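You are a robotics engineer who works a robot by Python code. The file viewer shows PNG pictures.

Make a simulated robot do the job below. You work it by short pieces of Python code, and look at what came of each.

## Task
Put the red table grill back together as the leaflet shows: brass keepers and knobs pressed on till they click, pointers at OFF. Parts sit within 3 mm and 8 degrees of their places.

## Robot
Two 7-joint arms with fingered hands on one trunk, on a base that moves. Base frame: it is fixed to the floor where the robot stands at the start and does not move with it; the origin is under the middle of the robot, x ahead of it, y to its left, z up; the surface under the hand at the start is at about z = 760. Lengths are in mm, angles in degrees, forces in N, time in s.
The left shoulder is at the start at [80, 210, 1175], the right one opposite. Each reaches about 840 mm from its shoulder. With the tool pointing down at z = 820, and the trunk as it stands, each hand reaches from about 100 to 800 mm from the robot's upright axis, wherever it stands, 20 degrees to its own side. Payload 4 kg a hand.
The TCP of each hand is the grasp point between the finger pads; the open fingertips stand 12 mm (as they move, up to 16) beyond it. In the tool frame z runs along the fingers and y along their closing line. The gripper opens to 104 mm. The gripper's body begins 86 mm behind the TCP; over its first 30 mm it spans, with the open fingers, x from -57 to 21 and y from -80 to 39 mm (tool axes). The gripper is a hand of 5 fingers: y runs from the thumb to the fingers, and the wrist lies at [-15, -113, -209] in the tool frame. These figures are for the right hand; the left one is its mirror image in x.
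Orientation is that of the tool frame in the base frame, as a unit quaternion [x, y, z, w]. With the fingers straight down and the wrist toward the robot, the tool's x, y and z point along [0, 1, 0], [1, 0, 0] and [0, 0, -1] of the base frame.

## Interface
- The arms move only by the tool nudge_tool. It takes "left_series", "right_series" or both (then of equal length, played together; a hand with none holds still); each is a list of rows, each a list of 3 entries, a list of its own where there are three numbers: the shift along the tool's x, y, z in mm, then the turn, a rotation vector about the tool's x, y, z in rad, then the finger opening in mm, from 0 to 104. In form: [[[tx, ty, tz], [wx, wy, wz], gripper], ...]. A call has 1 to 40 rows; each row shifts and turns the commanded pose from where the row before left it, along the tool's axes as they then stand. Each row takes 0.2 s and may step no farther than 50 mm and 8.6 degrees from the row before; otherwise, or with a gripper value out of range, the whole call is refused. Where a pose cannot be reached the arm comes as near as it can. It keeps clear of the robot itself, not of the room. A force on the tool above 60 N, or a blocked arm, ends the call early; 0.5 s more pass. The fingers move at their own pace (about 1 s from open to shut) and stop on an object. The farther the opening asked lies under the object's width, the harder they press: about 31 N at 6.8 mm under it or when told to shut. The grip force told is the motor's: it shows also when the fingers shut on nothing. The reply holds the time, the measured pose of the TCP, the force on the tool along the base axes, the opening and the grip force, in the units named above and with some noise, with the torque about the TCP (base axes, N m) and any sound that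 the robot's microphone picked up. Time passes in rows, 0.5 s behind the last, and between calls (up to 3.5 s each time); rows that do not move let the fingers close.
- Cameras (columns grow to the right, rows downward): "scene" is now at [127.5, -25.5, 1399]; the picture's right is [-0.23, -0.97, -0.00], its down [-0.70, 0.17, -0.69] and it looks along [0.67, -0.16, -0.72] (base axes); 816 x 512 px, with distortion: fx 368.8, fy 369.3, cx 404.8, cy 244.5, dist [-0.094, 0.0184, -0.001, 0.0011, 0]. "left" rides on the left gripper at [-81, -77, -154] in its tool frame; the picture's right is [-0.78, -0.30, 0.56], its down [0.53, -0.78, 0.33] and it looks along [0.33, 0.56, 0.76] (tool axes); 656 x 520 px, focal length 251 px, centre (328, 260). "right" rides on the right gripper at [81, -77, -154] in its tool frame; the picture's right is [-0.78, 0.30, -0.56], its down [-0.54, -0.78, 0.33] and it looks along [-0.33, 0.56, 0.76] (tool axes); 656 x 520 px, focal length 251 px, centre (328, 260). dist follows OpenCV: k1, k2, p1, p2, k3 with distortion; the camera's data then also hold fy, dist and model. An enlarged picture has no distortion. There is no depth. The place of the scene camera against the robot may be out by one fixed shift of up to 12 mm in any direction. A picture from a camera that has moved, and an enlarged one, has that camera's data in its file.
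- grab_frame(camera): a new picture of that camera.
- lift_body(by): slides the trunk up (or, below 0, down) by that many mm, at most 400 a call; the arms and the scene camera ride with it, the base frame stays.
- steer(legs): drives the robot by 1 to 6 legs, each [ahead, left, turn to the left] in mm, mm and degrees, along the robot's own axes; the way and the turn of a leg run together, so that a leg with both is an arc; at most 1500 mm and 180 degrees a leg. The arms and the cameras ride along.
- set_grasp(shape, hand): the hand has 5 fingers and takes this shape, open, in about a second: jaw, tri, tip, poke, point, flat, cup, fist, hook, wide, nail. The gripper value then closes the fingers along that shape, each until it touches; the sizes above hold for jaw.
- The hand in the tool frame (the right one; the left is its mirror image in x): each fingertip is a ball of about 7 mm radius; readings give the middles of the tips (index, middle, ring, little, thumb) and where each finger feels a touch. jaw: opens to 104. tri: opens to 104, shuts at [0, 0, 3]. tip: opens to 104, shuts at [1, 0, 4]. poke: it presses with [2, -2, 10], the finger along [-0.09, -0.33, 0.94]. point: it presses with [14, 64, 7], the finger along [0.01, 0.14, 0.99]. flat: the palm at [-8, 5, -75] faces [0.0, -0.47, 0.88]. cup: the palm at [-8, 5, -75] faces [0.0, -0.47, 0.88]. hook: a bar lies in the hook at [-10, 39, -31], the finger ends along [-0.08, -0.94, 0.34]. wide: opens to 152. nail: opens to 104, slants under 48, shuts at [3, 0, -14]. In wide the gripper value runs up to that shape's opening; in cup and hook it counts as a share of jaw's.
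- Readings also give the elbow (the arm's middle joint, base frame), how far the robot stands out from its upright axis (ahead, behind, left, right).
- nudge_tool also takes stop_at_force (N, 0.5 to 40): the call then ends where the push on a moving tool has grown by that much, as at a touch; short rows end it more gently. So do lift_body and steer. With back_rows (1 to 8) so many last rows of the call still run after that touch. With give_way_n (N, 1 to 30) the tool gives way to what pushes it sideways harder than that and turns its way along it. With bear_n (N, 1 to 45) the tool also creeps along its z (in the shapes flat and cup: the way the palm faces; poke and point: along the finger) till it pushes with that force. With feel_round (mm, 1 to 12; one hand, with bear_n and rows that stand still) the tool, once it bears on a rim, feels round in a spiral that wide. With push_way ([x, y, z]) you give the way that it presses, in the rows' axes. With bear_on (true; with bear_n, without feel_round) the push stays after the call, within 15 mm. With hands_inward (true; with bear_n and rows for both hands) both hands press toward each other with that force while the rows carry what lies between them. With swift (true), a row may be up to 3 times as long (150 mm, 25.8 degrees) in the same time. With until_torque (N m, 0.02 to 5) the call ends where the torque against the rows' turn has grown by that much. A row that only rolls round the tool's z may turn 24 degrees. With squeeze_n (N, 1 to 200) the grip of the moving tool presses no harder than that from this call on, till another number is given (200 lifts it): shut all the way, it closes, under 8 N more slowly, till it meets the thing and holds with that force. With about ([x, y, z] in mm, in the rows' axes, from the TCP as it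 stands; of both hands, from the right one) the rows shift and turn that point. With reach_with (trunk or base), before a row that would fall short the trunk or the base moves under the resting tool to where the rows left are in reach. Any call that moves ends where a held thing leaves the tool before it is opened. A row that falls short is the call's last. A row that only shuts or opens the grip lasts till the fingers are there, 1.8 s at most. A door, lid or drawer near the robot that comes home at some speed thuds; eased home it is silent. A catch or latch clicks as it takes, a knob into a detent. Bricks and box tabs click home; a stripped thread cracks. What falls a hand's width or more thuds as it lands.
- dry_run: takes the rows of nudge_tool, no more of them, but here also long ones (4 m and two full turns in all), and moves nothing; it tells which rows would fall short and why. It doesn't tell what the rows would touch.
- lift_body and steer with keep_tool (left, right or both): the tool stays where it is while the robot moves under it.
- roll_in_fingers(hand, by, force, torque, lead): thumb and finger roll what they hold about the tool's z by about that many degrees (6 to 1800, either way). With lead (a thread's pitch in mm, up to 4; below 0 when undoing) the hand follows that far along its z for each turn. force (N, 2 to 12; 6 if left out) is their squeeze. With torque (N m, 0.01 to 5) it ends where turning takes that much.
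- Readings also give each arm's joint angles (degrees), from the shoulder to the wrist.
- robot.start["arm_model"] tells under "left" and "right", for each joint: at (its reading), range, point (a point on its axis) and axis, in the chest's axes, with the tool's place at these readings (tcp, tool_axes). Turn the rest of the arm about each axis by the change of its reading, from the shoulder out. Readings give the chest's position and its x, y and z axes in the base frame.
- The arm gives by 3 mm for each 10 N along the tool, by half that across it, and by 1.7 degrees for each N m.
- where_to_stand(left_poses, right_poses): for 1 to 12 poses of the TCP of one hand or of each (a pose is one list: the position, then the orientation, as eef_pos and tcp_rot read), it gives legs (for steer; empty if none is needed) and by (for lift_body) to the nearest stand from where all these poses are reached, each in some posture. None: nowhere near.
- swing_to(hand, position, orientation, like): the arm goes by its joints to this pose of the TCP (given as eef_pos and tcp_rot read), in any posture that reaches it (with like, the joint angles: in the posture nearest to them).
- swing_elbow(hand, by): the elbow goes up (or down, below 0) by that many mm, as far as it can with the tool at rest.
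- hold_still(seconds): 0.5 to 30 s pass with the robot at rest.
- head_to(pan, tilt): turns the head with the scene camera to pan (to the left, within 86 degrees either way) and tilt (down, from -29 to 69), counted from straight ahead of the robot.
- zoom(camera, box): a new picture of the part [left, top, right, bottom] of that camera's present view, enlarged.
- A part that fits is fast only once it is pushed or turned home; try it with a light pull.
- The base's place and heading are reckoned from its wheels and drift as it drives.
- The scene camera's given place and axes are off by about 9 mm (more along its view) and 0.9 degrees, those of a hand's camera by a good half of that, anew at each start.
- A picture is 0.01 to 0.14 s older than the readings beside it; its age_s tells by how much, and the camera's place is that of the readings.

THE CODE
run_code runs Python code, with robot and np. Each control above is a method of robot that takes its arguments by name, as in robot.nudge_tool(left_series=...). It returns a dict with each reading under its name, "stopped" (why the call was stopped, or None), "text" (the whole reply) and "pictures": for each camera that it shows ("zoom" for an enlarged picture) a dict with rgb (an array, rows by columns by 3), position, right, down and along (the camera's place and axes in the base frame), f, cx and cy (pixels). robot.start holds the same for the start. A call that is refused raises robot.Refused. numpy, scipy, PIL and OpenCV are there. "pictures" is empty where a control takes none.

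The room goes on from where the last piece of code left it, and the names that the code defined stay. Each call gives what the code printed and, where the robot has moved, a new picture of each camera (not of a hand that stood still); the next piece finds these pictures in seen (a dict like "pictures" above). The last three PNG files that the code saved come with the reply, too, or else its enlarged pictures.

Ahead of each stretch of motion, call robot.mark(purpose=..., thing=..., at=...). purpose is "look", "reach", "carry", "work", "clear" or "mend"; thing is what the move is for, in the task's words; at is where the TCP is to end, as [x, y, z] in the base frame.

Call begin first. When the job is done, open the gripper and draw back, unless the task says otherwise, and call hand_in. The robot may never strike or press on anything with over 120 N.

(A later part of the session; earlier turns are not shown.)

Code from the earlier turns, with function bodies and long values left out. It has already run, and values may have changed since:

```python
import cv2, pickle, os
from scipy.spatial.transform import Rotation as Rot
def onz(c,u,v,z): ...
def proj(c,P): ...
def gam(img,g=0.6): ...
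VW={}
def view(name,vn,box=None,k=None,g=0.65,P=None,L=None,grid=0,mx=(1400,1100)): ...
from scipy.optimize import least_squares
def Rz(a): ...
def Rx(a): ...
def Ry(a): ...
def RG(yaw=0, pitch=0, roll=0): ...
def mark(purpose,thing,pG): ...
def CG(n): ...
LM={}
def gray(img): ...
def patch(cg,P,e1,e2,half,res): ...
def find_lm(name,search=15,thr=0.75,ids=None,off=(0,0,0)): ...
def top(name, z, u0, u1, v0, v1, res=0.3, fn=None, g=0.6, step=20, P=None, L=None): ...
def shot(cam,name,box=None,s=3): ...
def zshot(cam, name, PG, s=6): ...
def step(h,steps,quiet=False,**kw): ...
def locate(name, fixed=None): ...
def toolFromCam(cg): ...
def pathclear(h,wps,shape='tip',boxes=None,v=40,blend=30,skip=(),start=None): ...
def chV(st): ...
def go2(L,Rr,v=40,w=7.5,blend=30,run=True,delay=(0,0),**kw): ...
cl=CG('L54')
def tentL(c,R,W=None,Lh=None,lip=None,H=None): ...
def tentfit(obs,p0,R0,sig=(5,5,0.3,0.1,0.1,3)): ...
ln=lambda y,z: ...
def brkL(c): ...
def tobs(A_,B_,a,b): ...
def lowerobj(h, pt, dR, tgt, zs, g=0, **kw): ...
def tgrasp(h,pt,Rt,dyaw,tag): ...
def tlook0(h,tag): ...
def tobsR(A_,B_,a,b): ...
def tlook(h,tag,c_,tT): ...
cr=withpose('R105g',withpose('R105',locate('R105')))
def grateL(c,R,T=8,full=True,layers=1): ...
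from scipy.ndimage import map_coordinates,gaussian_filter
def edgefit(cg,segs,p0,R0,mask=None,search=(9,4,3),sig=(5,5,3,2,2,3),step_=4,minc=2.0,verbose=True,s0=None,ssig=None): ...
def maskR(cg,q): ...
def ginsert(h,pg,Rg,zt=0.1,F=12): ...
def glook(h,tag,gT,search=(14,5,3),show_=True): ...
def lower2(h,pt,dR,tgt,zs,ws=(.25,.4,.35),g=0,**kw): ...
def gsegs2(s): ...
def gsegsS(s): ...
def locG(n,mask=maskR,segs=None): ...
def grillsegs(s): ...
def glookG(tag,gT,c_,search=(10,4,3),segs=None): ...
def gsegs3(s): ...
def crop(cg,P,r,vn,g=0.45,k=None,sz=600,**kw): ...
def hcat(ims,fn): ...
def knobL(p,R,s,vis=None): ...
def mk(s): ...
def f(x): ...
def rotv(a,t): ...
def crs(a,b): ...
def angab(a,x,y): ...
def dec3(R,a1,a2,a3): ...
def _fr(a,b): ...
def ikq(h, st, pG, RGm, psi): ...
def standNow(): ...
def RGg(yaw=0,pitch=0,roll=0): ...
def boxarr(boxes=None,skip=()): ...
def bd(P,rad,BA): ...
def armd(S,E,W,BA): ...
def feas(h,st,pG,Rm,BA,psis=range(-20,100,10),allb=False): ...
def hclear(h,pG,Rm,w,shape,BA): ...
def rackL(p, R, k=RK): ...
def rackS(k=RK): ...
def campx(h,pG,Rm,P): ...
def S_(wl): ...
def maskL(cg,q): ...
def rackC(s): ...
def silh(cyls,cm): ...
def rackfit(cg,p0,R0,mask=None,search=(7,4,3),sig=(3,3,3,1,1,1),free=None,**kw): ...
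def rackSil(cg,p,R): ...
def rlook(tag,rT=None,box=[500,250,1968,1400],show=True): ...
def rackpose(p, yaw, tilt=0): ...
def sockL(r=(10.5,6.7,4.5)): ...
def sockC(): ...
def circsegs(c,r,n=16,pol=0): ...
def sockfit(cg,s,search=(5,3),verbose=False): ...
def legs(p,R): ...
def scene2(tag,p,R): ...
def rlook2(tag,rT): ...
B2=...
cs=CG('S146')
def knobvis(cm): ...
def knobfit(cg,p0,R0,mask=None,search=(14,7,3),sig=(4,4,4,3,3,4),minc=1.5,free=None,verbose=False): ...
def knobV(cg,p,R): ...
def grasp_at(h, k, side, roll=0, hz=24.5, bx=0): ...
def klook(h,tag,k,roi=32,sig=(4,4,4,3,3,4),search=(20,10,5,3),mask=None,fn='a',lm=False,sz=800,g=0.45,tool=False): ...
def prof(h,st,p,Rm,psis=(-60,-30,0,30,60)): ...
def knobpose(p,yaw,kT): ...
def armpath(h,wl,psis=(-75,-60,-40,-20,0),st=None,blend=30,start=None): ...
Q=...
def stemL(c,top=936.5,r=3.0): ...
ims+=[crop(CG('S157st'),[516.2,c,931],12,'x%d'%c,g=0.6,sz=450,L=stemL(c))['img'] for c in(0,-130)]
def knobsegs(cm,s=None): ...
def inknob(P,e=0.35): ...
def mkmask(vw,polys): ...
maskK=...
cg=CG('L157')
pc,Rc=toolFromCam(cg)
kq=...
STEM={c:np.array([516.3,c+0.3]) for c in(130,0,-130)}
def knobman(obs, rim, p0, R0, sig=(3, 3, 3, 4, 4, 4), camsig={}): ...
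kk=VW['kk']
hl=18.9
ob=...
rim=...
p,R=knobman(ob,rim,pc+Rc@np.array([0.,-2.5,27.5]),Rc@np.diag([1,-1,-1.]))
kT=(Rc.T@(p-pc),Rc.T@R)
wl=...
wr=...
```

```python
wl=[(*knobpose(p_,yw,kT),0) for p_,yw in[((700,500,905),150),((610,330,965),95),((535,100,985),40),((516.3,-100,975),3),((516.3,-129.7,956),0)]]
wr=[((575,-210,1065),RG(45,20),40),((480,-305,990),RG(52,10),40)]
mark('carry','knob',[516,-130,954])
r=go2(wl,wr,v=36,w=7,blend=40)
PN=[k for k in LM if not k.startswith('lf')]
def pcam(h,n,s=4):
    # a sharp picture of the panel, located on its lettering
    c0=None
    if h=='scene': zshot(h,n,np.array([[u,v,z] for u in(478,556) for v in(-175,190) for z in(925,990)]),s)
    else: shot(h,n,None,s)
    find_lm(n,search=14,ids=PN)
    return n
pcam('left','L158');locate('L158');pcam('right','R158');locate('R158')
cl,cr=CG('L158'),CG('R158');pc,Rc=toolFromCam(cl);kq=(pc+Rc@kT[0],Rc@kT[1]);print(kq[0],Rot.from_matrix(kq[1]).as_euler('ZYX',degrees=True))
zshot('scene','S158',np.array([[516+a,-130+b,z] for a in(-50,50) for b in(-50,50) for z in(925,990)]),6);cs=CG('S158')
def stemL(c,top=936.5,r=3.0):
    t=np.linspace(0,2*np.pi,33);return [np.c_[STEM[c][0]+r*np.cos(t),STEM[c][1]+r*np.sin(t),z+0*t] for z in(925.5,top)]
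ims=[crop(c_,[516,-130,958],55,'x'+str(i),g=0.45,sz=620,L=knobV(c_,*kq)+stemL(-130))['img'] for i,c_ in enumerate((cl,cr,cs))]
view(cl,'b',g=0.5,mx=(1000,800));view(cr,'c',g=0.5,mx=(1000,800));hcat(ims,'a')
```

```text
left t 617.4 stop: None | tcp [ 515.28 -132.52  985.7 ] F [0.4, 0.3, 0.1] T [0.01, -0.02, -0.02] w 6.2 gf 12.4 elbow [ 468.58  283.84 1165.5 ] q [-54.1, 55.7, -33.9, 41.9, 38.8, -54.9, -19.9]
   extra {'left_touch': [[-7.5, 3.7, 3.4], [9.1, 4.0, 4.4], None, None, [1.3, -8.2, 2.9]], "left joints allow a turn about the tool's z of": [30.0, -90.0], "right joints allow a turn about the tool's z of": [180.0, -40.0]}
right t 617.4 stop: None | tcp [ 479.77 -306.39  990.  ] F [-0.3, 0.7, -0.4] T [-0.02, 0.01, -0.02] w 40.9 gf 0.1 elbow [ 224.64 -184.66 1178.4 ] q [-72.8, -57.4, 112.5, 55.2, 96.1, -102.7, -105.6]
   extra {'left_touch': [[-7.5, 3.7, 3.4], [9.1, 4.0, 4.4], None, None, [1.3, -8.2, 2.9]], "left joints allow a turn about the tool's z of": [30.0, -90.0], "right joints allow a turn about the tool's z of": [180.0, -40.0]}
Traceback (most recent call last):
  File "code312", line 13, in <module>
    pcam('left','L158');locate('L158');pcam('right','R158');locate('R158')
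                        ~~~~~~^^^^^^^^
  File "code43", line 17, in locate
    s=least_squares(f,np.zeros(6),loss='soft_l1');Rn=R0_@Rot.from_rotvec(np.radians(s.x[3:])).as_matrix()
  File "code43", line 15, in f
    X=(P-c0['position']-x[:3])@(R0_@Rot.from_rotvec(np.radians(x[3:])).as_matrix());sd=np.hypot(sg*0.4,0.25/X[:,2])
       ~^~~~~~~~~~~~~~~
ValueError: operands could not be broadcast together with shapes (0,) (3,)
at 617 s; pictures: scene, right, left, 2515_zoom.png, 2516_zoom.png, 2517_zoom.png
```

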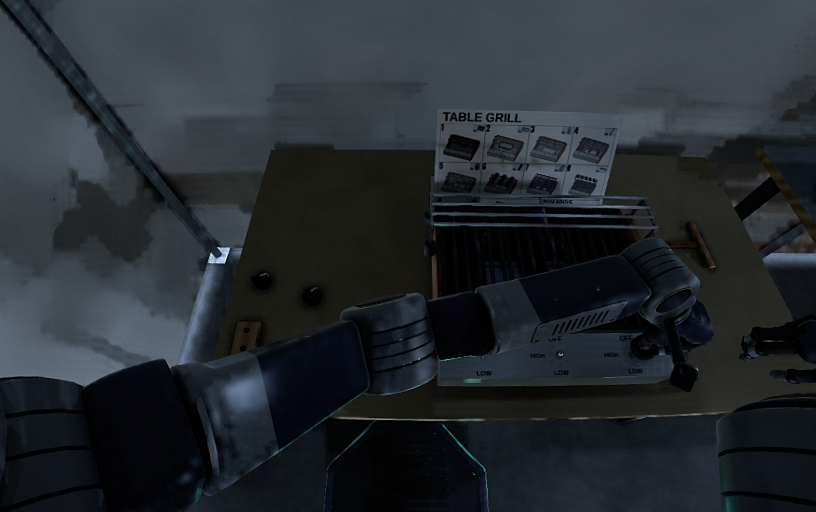

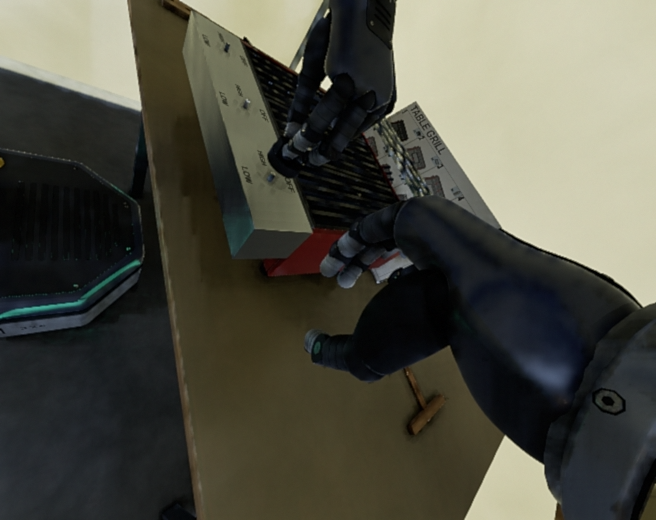

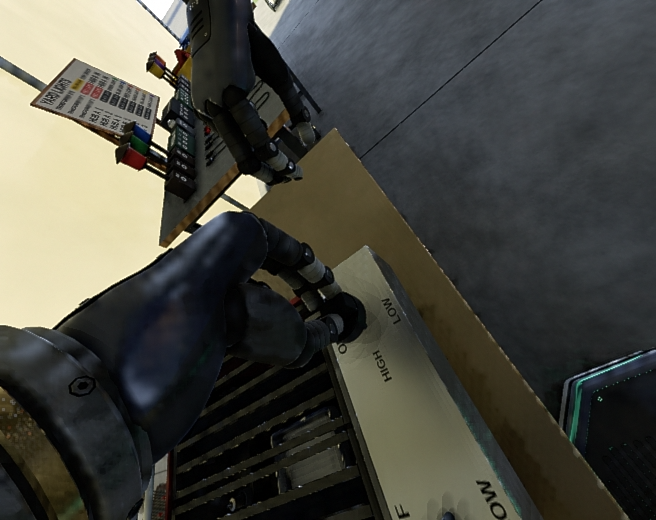

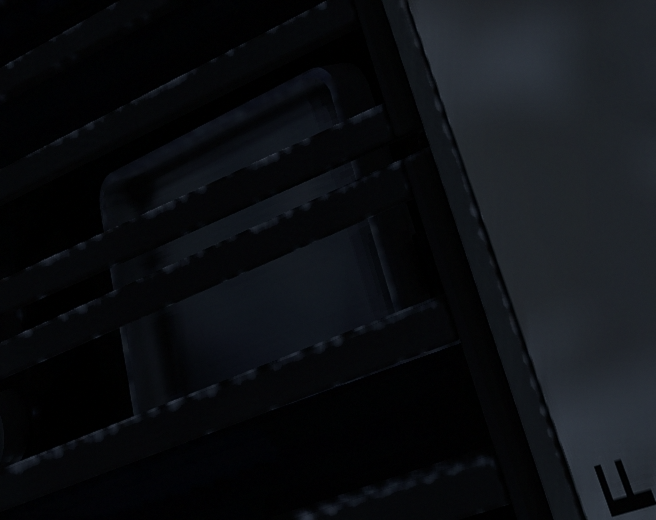

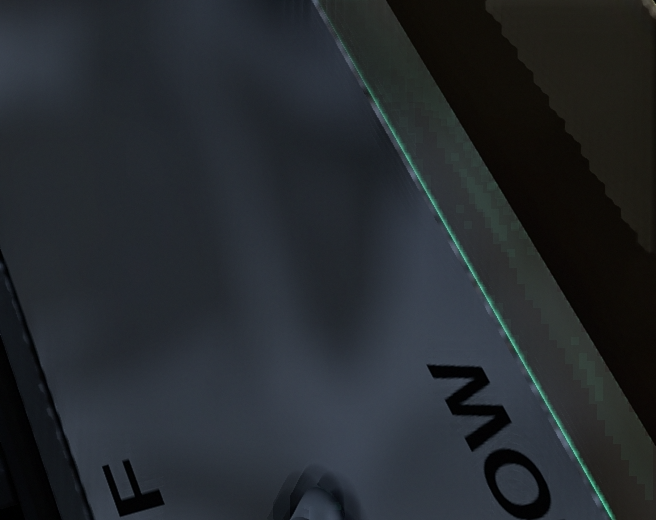

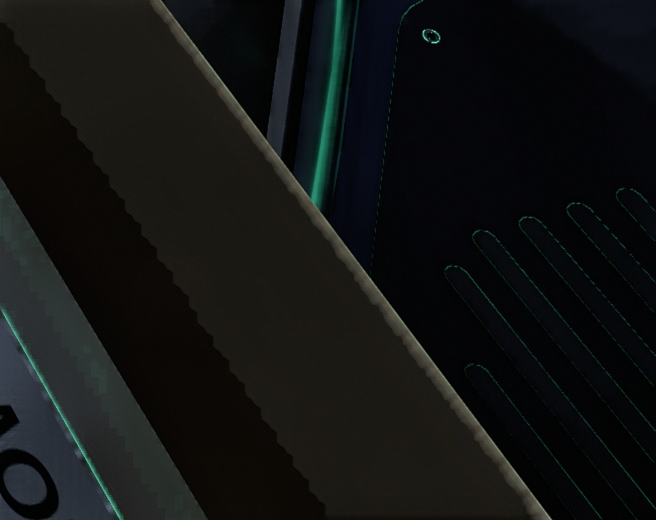

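```python
def stemL(c,top=936.5,r=3.0):
    t=np.linspace(0,2*np.pi,33);return [np.c_[STEM[c][0]+r*np.cos(t),STEM[c][1]+r*np.sin(t),z+0*t] for z in(925.5,top)]
def tri3(tag,c,kT,zc=950,roi=52,sz=640):
    cs=[]
    for h in('left','right','scene'):
        n=h[0].upper()+tag;zshot(h,n,np.array([[516+a,c+b,z] for a in(-48,48) for b in(-48,48) for z in(925,zc+30)]),6);cs.append(CG(n))
    pc,Rc=toolFromCam(cs[0]);kq=(pc+Rc@kT[0],Rc@kT[1]);print('by left arm',kq[0].round(2),Rot.from_matrix(kq[1]).as_euler('ZYX',degrees=True).round(2));return cs,kq
cs3,kq=tri3('159',-130,kT)
def show3(cs3,kq,c,zc=950,roi=50,sz=640,fn='a',g=0.45):
    ims=[crop(c_,[516,c,zc],roi,'w'+str(i),g=g,sz=sz,L=knobV(c_,*kq)+stemL(c))['img'] for i,c_ in enumerate(cs3)];hcat(ims,fn)
show3(cs3,kq,-130,955)
ims=[crop(c_,[516,-130,955],50,'w'+str(i),g=0.45,sz=640)['img'] for i,c_ in enumerate(cs3)];hcat(ims,'b')
top('S136st',925.5,478,556,-175,190,res=0.25,fn='c',g=0.6,step=0);
```

```text
by left arm [ 516.62 -131.9   958.06] [ 0.12 -0.06 -0.19]
at 617 s; pictures: w2.png, b.png, c.png
```

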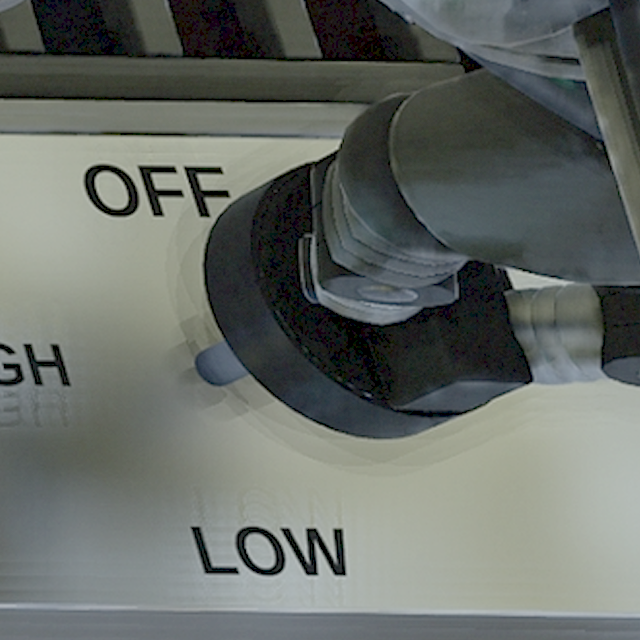

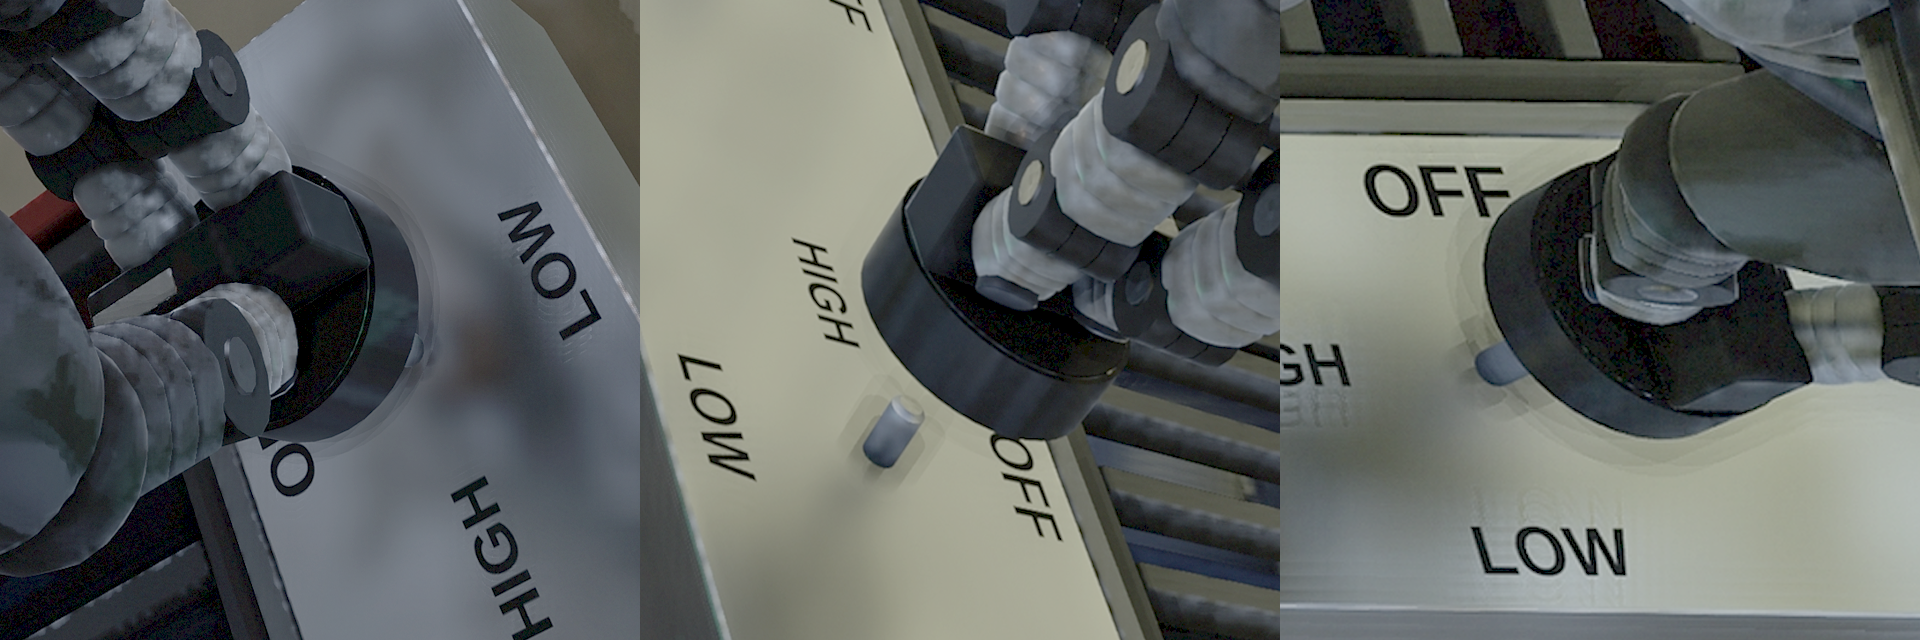

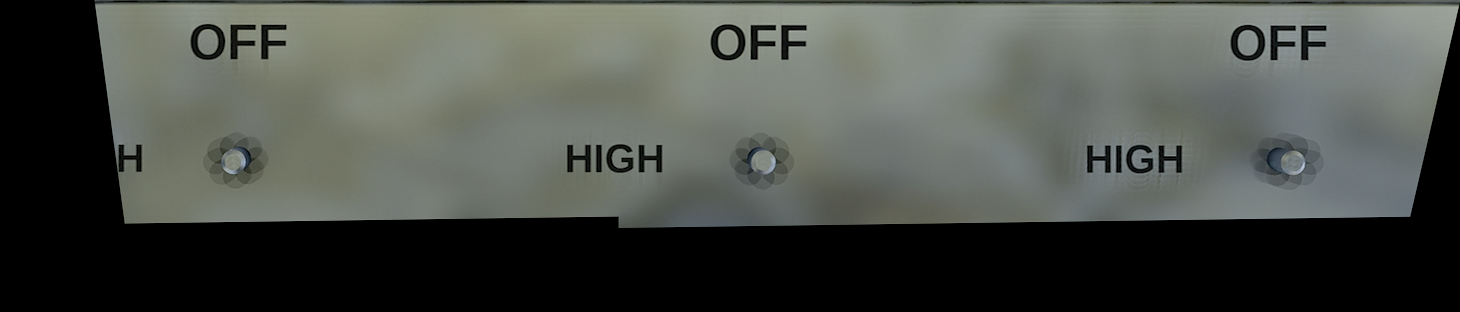

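```python
def pmatch(cg,pid,search=7):
    l=LM[pid];q=proj(cg,l['P'])[0];H_,W_=cg['rgb'].shape[:2]
    if not(15<q[0]<W_-15 and 15<q[1]<H_-15): return None
    img,H,n=patch(cg,l['P'],l['e1'],l['e2'],l['half']+search,l['res'])
    pre=lambda a:(lambda g:g/(cv2.GaussianBlur(g,(0,0),12)+2))(cv2.GaussianBlur(a.astype(np.float32),(0,0),1.2))
    m=cv2.matchTemplate(pre(gray(img)),pre(l['T']),cv2.TM_CCOEFF_NORMED);_,s,_,(x,y)=cv2.minMaxLoc(m)
    if x in(0,m.shape[1]-1) or y in(0,m.shape[0]-1): return None
    dx=0.5*(m[y,x-1]-m[y,x+1])/(m[y,x-1]-2*m[y,x]+m[y,x+1]);dy=0.5*(m[y-1,x]-m[y+1,x])/(m[y-1,x]-2*m[y,x]+m[y+1,x])
    nt=(l['T'].shape[0]-1)/2;w=H@np.array([x+dx+nt,y+dy+nt,1]);return s,onz(cg,w[0]/w[2],w[1]/w[2],l['P'][2])-l['P']
def tie(cg,c,thr=0.6):
    o=[(k,pmatch(cg,k)) for k in PN if abs(LM[k]['P'][1]-c)<50];o=[(k,*a) for k,a in o if a is not None]
    print('  ',cg['cam'],[(k,round(s,2),d[:2].round(2).tolist()) for k,s,d in o]);g=[d for k,s,d in o if s>thr]
    d=dict(cg)
    if g: d['position']=cg['position']-np.mean(g,0)
    return d
def stemfit(cg,c):
    cm=cg['position']-[*STEM[c],925.5];S=silh([([0,0,1],[0,0,10],3.0)],cm)+[s for s in circsegs([0,0,0],3,12) if ((s[0]+s[1])/2)[:2]@cm[:2]>0]
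    return edgefit(cg,lambda s:S,[*STEM[c],925.5],np.eye(3),search=(8,4),sig=(2,2,.01,.01,.01,.01),step_=1,minc=1.0,verbose=False)[0]
def rimfit(cs,p0,R0,masks=None,search=(20,10,5,3),sig=(3,3,3,2,2,2),fin=None,minc=1.5):
    p,R=np.array(p0,float),R0;Is=[gaussian_filter(gam(c['rgb'],0.45).astype(float).mean(2),1.2) for c in cs]
    for k in search:
        obs=[]
        for ci,(cg,I) in enumerate(zip(cs,Is)):
            cm=R.T@(cg['position']-p);a0=np.arctan2(cm[1],cm[0]);M=[]
            for a in a0+np.radians(np.arange(-76,77,3)): M.append((np.array([19.95*np.cos(a),19.95*np.sin(a),0.1]),np.array([-np.sin(a),np.cos(a),0]),np.array([np.cos(a),np.sin(a),-1.])))
            for A,B,_ in silh([([0,0,1.5],[0,0,12],20)],cm):
                for t in np.linspace(0,1,8): m_=A+(B-A)*t;M.append((m_,np.array([0,0,1.]),m_*[1,1,0]/20))
            for m_,d,o_ in M:
                q=proj(cg,p+np.array([m_,m_+d,m_+o_])@R.T);tt=(q[1]-q[0])/np.linalg.norm(q[1]-q[0]);nn=np.array([-tt[1],tt[0]]);nn*=np.sign(nn@(q[2]-q[0]))
                if masks and masks[ci] and masks[ci](cg,q[0]): continue
                o=np.arange(-k-1,k+1.01,.5);X=q[0][None,None]+o[:,None,None]*nn+np.arange(-2,3,2.)[None,:,None]*tt
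                g=np.gradient(map_coordinates(I,[X[...,1],X[...,0]],order=1).mean(1))*2;i=g[1:-1].argmax()+1
                if g[i]<minc or i in(1,len(g)-2): continue
                obs.append((ci,m_,q[0]+(o[i]+.25*(g[i-1]-g[i+1])/(g[i-1]-2*g[i]+g[i+1]))*nn,nn))
        CI=np.array([o[0] for o in obs]);MM=np.array([o[1] for o in obs]);QQ=np.array([o[2] for o in obs]);NN=np.array([o[3] for o in obs])
        def f(x):
            Rn=Rot.from_rotvec(np.radians(x[3:])).as_matrix()@R0;e=[]
            for ci,cg in enumerate(cs):
                s=CI==ci
                if s.any(): e.append(((proj(cg,p0+x[:3]+MM[s]@Rn.T)-QQ[s])*NN[s]).sum(1)*((p-cg['position'])@cg['along'])/cg['f']/0.25)
            return np.concatenate(e+[x/np.array(sig)])
        so=least_squares(f,np.zeros(6),loss='cauchy');p=p0+so.x[:3];R=Rot.from_rotvec(np.radians(so.x[3:])).as_matrix()@R0
    print('rim',np.bincount(CI),'med mm %.2f'%(np.median(np.abs(so.fun))*.25),p.round(2),Rot.from_matrix(R).as_euler('ZYX',degrees=True).round(2),'sd',np.sqrt(np.diag(np.linalg.inv(so.jac.T@so.jac))).round(2));return p,R
ct=[tie(c_,-130) for c_ in cs3]
print('stem in right',stemfit(ct[1],-130))
pc,Rc=toolFromCam(ct[0]);kq=(pc+Rc@kT[0],Rc@kT[1]);print(kq[0])
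kq=rimfit(ct,*kq,masks=[maskK,None,None],sig=(3,3,3,1.5,1.5,.01));show3(ct,kq,-130,955)
```

```text
left [('pn2', 0.26, [-0.13, 0.13]), ('pn5', 0.87, [-0.18, -0.02]), ('pn7', 0.64, [-0.56, -0.29])]
   right [('pn2', 0.65, [-0.22, -0.82]), ('pn5', 0.54, [0.01, -1.01]), ('pn7', 0.83, [-0.18, -0.83])]
   scene [('pn2', 0.72, [0.09, 0.33]), ('pn5', 0.88, [0.1, 0.32]), ('pn7', 0.82, [-0.08, 0.15])]
stem in right [ 516.41 -129.93  925.5 ]
[ 516.99 -131.75  958.06]
rim [56 62 67] med mm 0.06 [ 517.7  -132.55  955.77] [0.13 0.58 1.64] sd [0.08 0.1  0.07 0.46 0.43 0.01]
at 617 s; pictures: w1.png, w2.png, a.png
```

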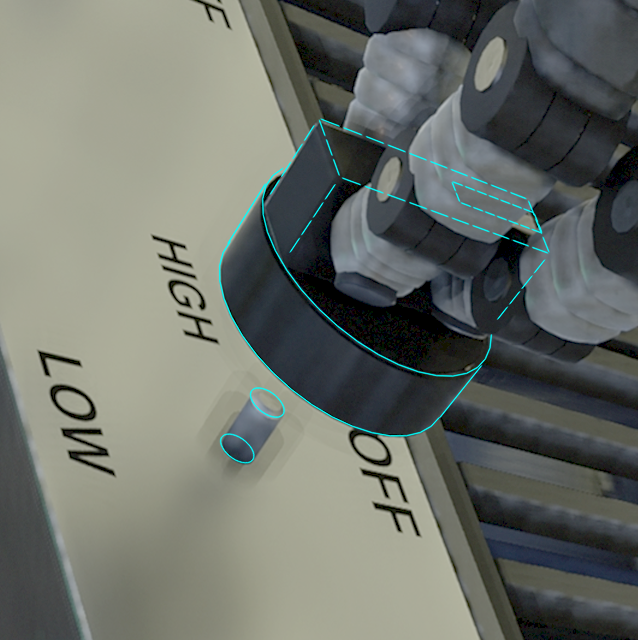

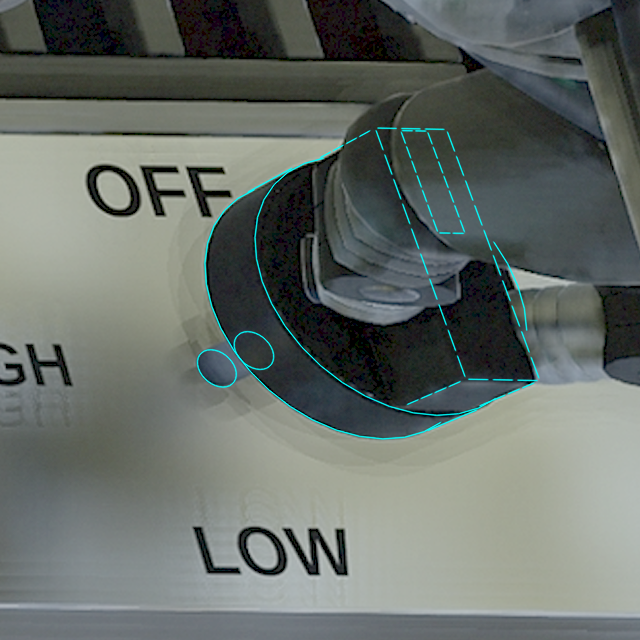

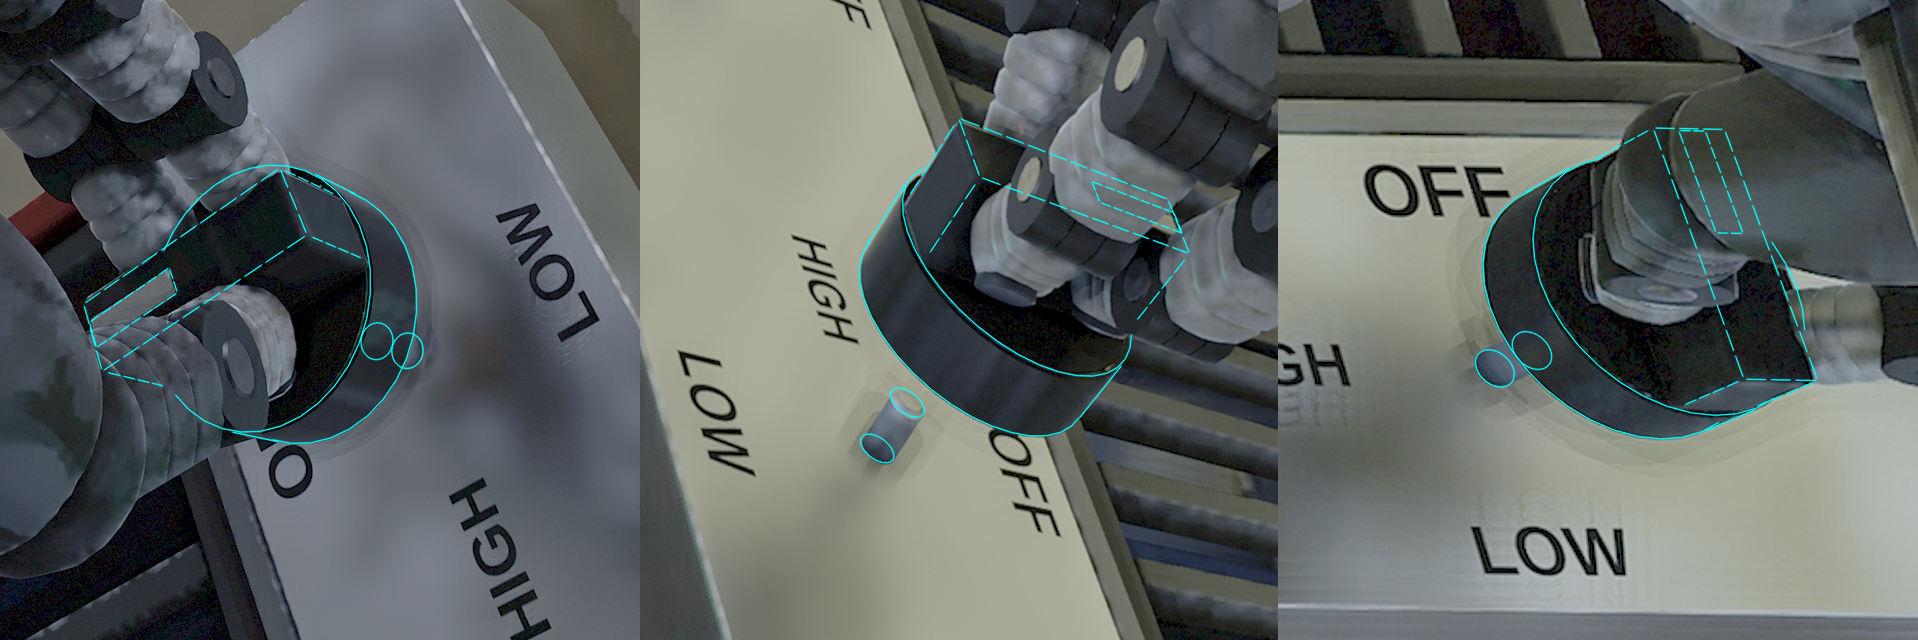

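```python
STEM[-130]=np.array([516.4,-129.9])
kT=(Rc.T@(kq[0]-pc),Rc.T@kq[1]);print(kT[0])
r=lower2('left',kq[0],Rx(-0.9)@Ry(-0.3),STEM[-130],[953.5,950,946,942.5,940.5],stop_at_force=3)
def kmeas(tag,c,kT,mask=None,zc=940,search=(14,7,3),show=True):
    cs3,_=tri3(tag,c,kT,zc);ct=[tie(c_,c) for c_ in cs3];pc,Rc=toolFromCam(ct[0])
    kq=rimfit(ct,pc+Rc@kT[0],Rc@kT[1],masks=[mask or maskK,None,None],search=search,sig=(3,3,3,1.5,1.5,.01));kT=(Rc.T@(kq[0]-pc),Rc.T@kq[1])
    print('off stem',(kq[0][:2]-STEM[c]).round(2),'bottom over panel',round(kq[0][2]-925.5,2),'in tool',kT[0].round(2))
    if show:
        ims=[crop(c_,[516,c,zc],48,None,g=0.45,sz=640,L=knobV(c_,*kq)+stemL(c))['img'] for i,c_ in enumerate(ct)];hcat(ims,'a')
    return kq,kT,ct
kq,kT,ct=kmeas('160',-130,kT,zc=945)
```

```text
[ 0.99 -3.54 30.18]
left t 619.2 stop: None | tcp [ 513.67 -130.43  970.6 ] F [-0.2, -0.6, 0.2] T [-0.01, 0.02, 0.04] w 6.2 gf 11.8 elbow [ 462.04  289.91 1155.8 ] q [-53.6, 53.3, -34.0, 42.9, 38.3, -52.7, -20.5]
   extra {'left_touch': [[-8.8, 4.1, 3.6], [9.3, 4.4, 3.9], None, None, [1.5, -8.4, 2.7]], "left joints allow a turn about the tool's z of": [30.0, -90.0]}
by left arm [ 515.65 -128.46  940.72] [0.05 0.26 0.89]
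   left [('pn2', 0.2, [-0.45, 1.2]), ('pn5', 0.86, [-0.63, 0.7]), ('pn7', 0.57, [-1.18, 0.46])]
   right [('pn2', 0.49, [-0.35, -1.16]), ('pn5', 0.24, [-0.25, -1.03]), ('pn7', 0.82, [-0.27, -1.02])]
   scene [('pn2', 0.62, [-0.05, 0.2]), ('pn5', 0.88, [-0.06, 0.24]), ('pn7', 0.8, [-0.3, 0.05])]
rim [54 58 65] med mm 0.08 [ 516.61 -129.24  940.5 ] [ 0.05  0.3  -0.25] sd [0.09 0.12 0.08 0.53 0.48 0.01]
off stem [0.21 0.66] bottom over panel 15.0 in tool [ 1.32 -3.48 30.42]
at 619 s; pictures: scene, left, a.png
```

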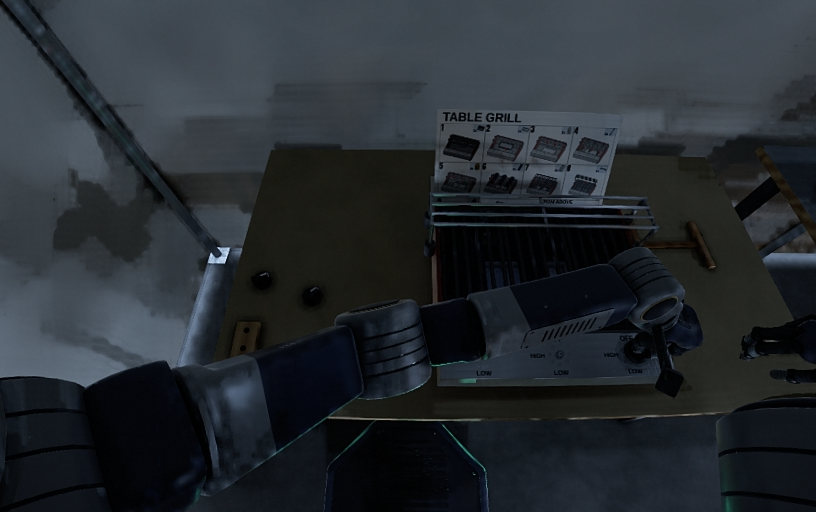

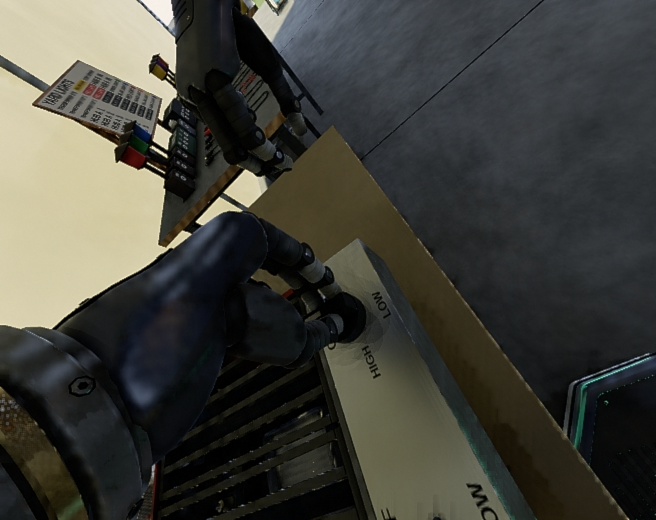

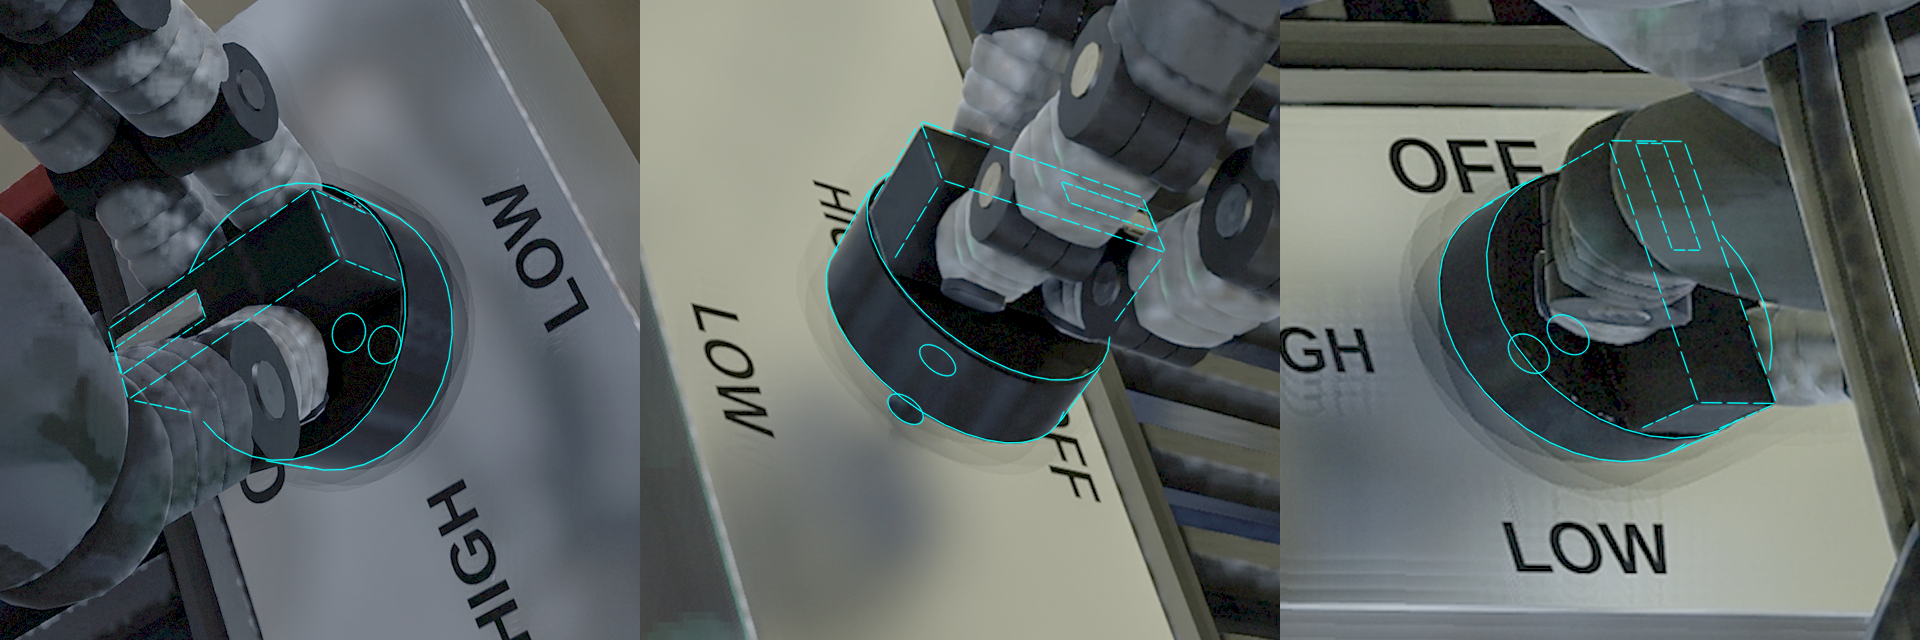

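```python
r=lower2('left',kq[0],np.eye(3),STEM[-130]+[0,0.1],[939,937.5,936,934.5,933,931,929,927.5,926,924.5,923],ws=(.6,.4),stop_at_force=4);print('HEARD',r.get('heard'))
kq,kT,ct=kmeas('161',-130,kT,zc=938)
```

```text
left t 622.2 stop: stopped in row 11 (left hand): the force on the tool changed by as much as was asked; the commanded pose now lies on the row's line, as far along as the tool got | tcp [ 513.76 -129.07  955.6 ] F [0.5, 0.0, 0.7] T [-0.02, 0.0, -0.02] w 5.9 gf 12.0 elbow [ 462.25  285.03 1151.6 ] q [-54.3, 52.9, -33.7, 40.3, 38.9, -50.3, -22.0]
   extra {'left_touch': [[-9.7, 4.0, 4.5], [8.2, 4.3, 3.7], None, None, [0.3, -8.0, 3.4]], "left joints allow a turn about the tool's z of": [30.0, -80.0], 'heard': 'snap', 'stopped in row 11 (left hand)': "the force on the tool changed by as much as was asked; the commanded pose now lies on the row's line, as far along as the tool got"}
HEARD snap
by left arm [ 516.82 -128.45  924.85] [ 0.21  0.28 -0.27]
   left [('pn2', 0.18, [-0.74, 6.68]), ('pn5', 0.83, [-0.44, 1.49]), ('pn7', 0.43, [-0.85, 1.27])]
   right [('pn2', 0.35, [-0.32, -1.11]), ('pn5', 0.24, [-0.2, -1.0]), ('pn7', 0.63, [-0.32, -0.95])]
   scene [('pn2', 0.64, [-0.03, 0.24]), ('pn5', 0.8, [-0.07, 0.3]), ('pn7', 0.67, [-0.38, 0.09])]
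rim [44 48 59] med mm 0.14 [ 516.39 -129.71  925.01] [ 0.21 -1.42 -0.52] sd [0.09 0.1  0.09 0.55 0.65 0.01]
off stem [-0.01  0.19] bottom over panel -0.49 in tool [ 0.45 -3.66 30.24]
at 622 s; pictures: scene, left, a.png
```

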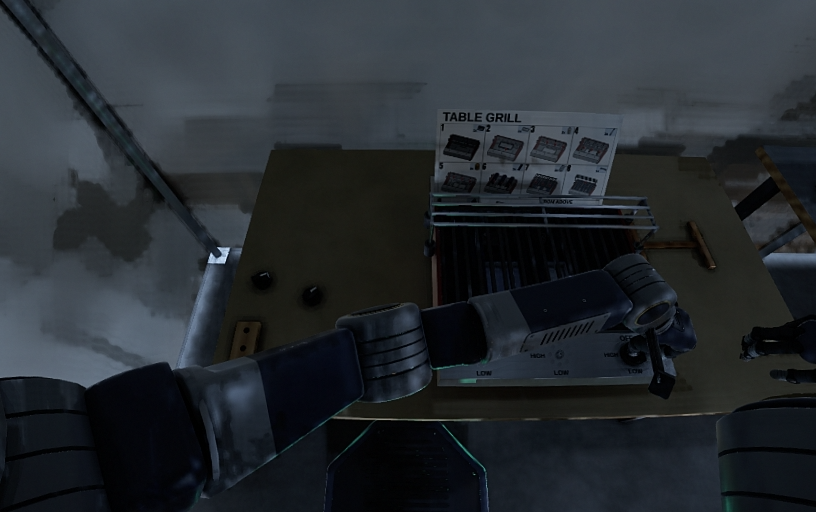

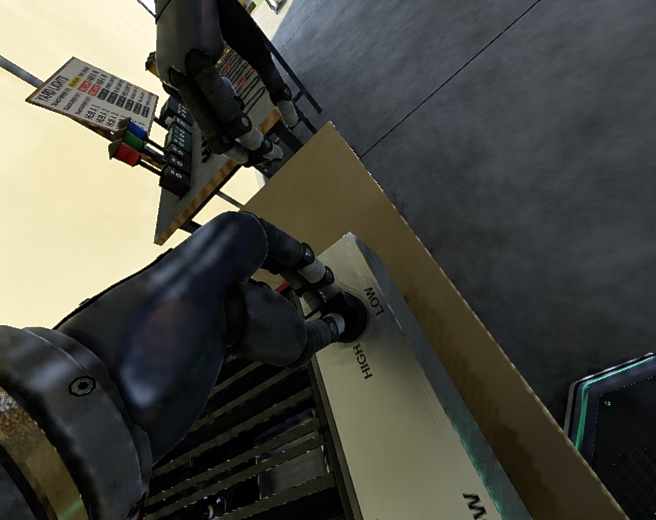

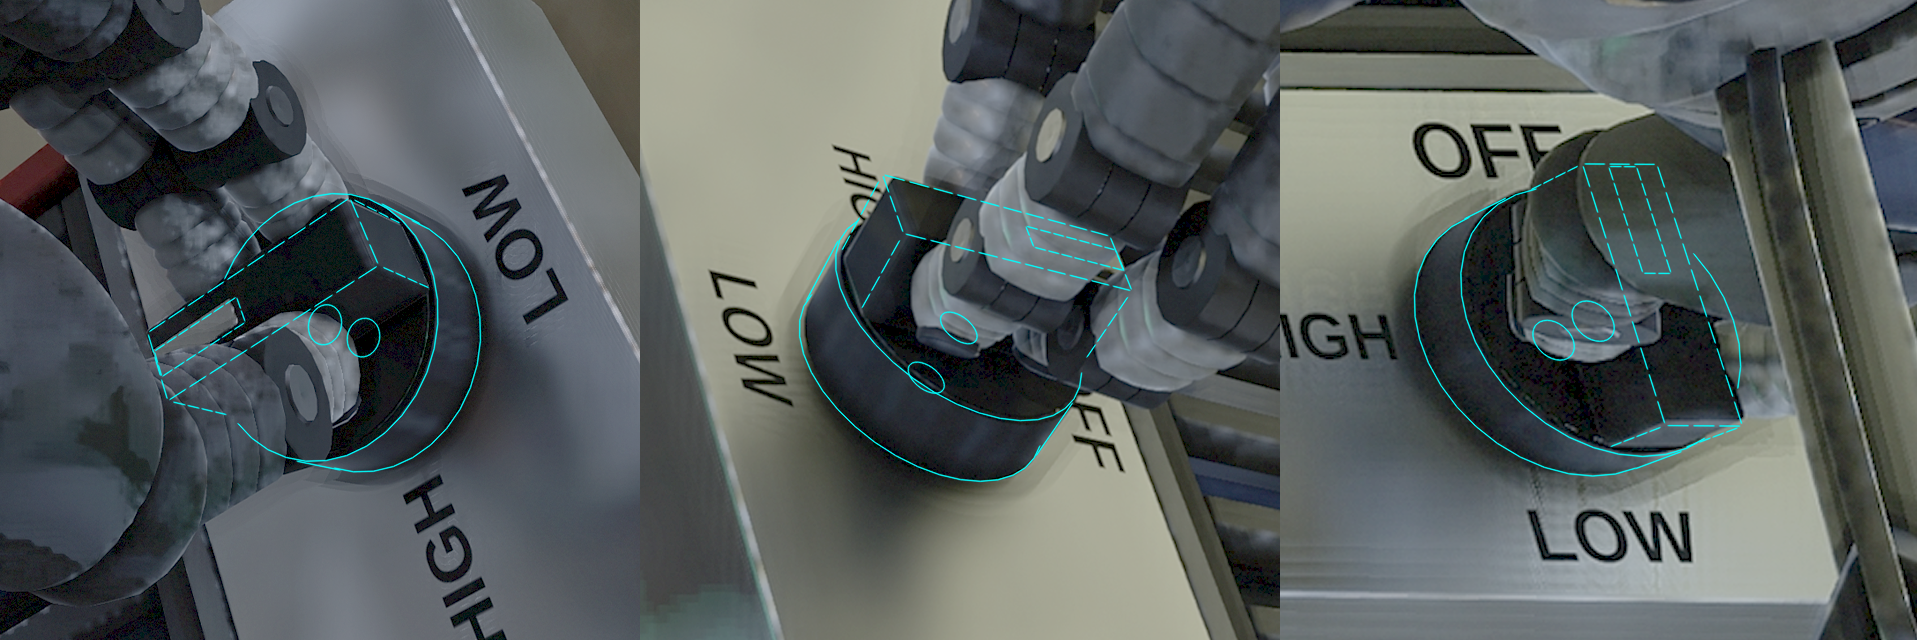

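```python
mark('work','knob',[514,-129,958])
r=step('left',[([0,0,1.3],None,0)]*3+[([0,0,0],None,0)]*3);print('PULL',r.get('left_mean force'),r.get('heard'))
kq,kT_,ct=kmeas('162',-130,(kT[0]+[0,0,1],kT[1]),zc=938)
```

```text
left t 623.5 stop: None | tcp [ 514.23 -130.19  955.8 ] F [1.9, -1.4, -7.4] T [0.02, -0.03, -0.02] w 5.4 gf 12.1 elbow [ 460.07  289.55 1150.8 ] q [-54.2, 52.8, -33.8, 40.9, 38.6, -50.7, -21.6]
   extra {'left_mean force': [1.0, -0.82, -6.35], 'left_touch': [[-9.3, 5.6, 4.3], [8.1, 3.9, 4.3], None, None, [0.8, -7.7, 3.5]], 'right_mean force': [0.0, 0.07, 0.1], "left joints allow a turn about the tool's z of": [30.0, -90.0]}
PULL [1.0, -0.82, -6.35] None
by left arm [ 514.36 -128.66  924.12] [ 0.12 -1.24 -0.57]
   left [('pn2', 0.17, [4.52, -0.11]), ('pn5', 0.84, [-2.21, 1.2]), ('pn7', 0.44, [-2.52, 1.13])]
   right [('pn2', 0.37, [-0.8, -0.56]), ('pn5', 0.24, [-0.83, -0.46]), ('pn7', 0.63, [-1.04, -0.48])]
   scene [('pn2', 0.63, [0.08, 0.22]), ('pn5', 0.81, [0.07, 0.26]), ('pn7', 0.67, [-0.19, 0.06])]
rim [41 47 62] med mm 0.11 [ 516.45 -129.74  925.06] [ 0.11 -1.93 -0.38] sd [0.08 0.1  0.08 0.55 0.59 0.01]
off stem [0.05 0.16] bottom over panel -0.44 in tool [ 0.35 -3.73 30.29]
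at 624 s; pictures: scene, a.png
```

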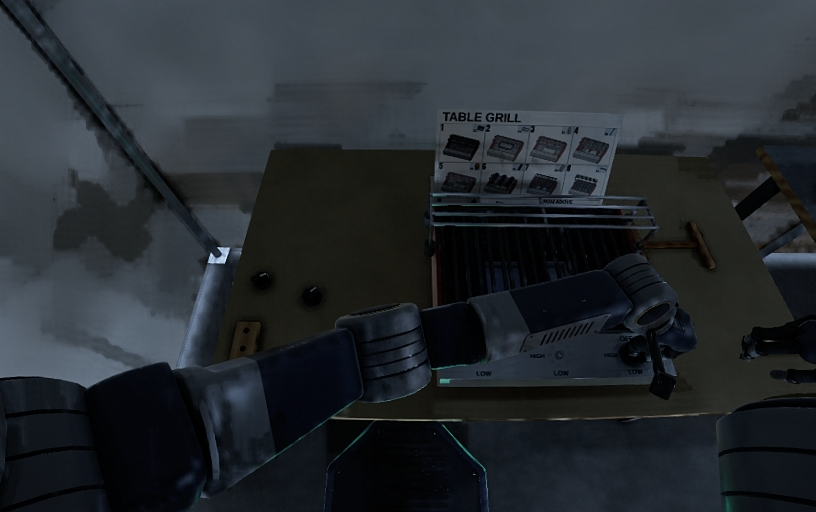

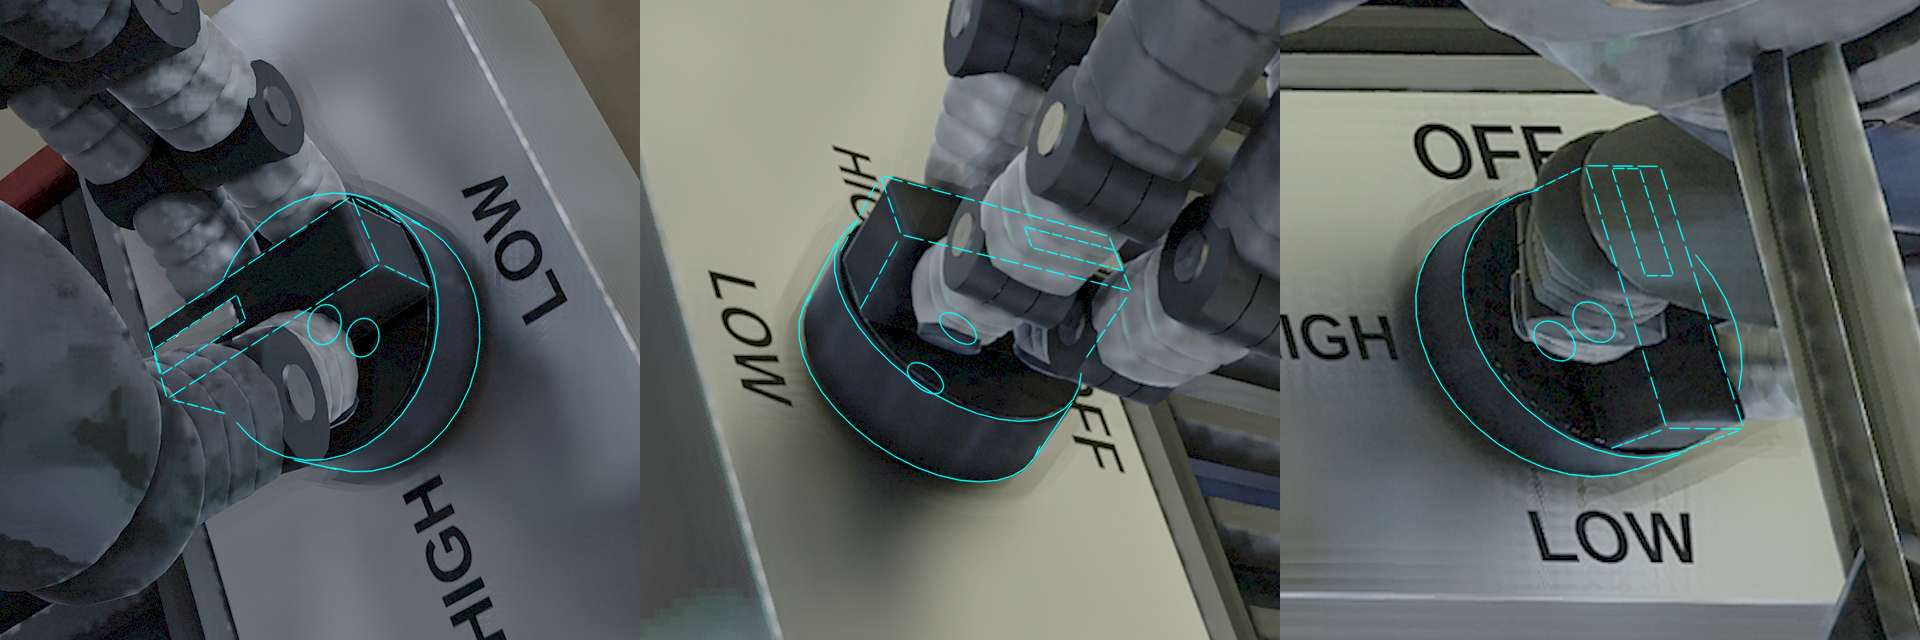

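```python
B2['kn-130']=([496,-150,925],[537,-109,956]);BAr=boxarr(B2,skip=('table',));BAh=BAr
zshot('scene','S162k',np.array([[u,v,z] for u in(660,760) for v in(450,640) for z in(760,795)]),6);cs=CG('S162k')
k3n=knobfit(cs,np.array([691.3,479.5,760]),Rz(-47.2),sig=(3,3,.01,.01,.01,3),search=(10,5,3),minc=1.0,verbose=True)
k1=knobfit(cs,np.array([729.4,605.1,760]),Rz(-67.4),sig=(3,3,.01,.01,.01,3),search=(10,5,3),minc=1.0,verbose=True)
view(cs,'a',g=0.45,L=knobV(cs,*k3n)+knobV(cs,*k1),mx=(1200,800))
stN=standNow();ps_=(-30,0,30,60,90)
for nm,p,yw in[('k3 side',[691,480,787],-137.2),('k3 end',[691,480,787],-47.2),('k1 side',[729,605,787],-157.4),('k1 end',[729,605,787],-67.4)]+[('put%d'%c,[516,c,z],yw) for c in(0,130) for yw in(-90,0) for z in(955,1000)]:
    print(nm,yw,p[2],prof('left',stN,p,RGg(yw),ps_))
```

```text
knob [690.51 479.13 760.  ] [-47.51  -0.    -0.  ] []
knob [728.88 604.79 760.  ] [-66.49  -0.    -0.  ] []
k3 side -137.2 787 [16, 16, 16, 16, 16]
k3 end -47.2 787 [42, 50, 34, 34, 26]
k1 side -157.4 787 ['-', '-', '-', '-', '-']
k1 end -67.4 787 [26, 26, 26, 26, 26]
put0 -90 955 [17, 43, 51, 64, 42]
put0 -90 1000 [18, 36, 44, 58, 45]
put0 0 955 [10, 24, 18, 19, 27]
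put0 0 1000 [9, 18, 11, 13, 22]
put130 -90 955 [27, 33, 46, 47, 33]
put130 -90 1000 [19, 25, 38, 43, 38]
put130 0 955 [34, 19, 10, 10, 21]
put130 0 1000 [28, 12, 2, 4, 16]
at 624 s; pictures: a.png
```

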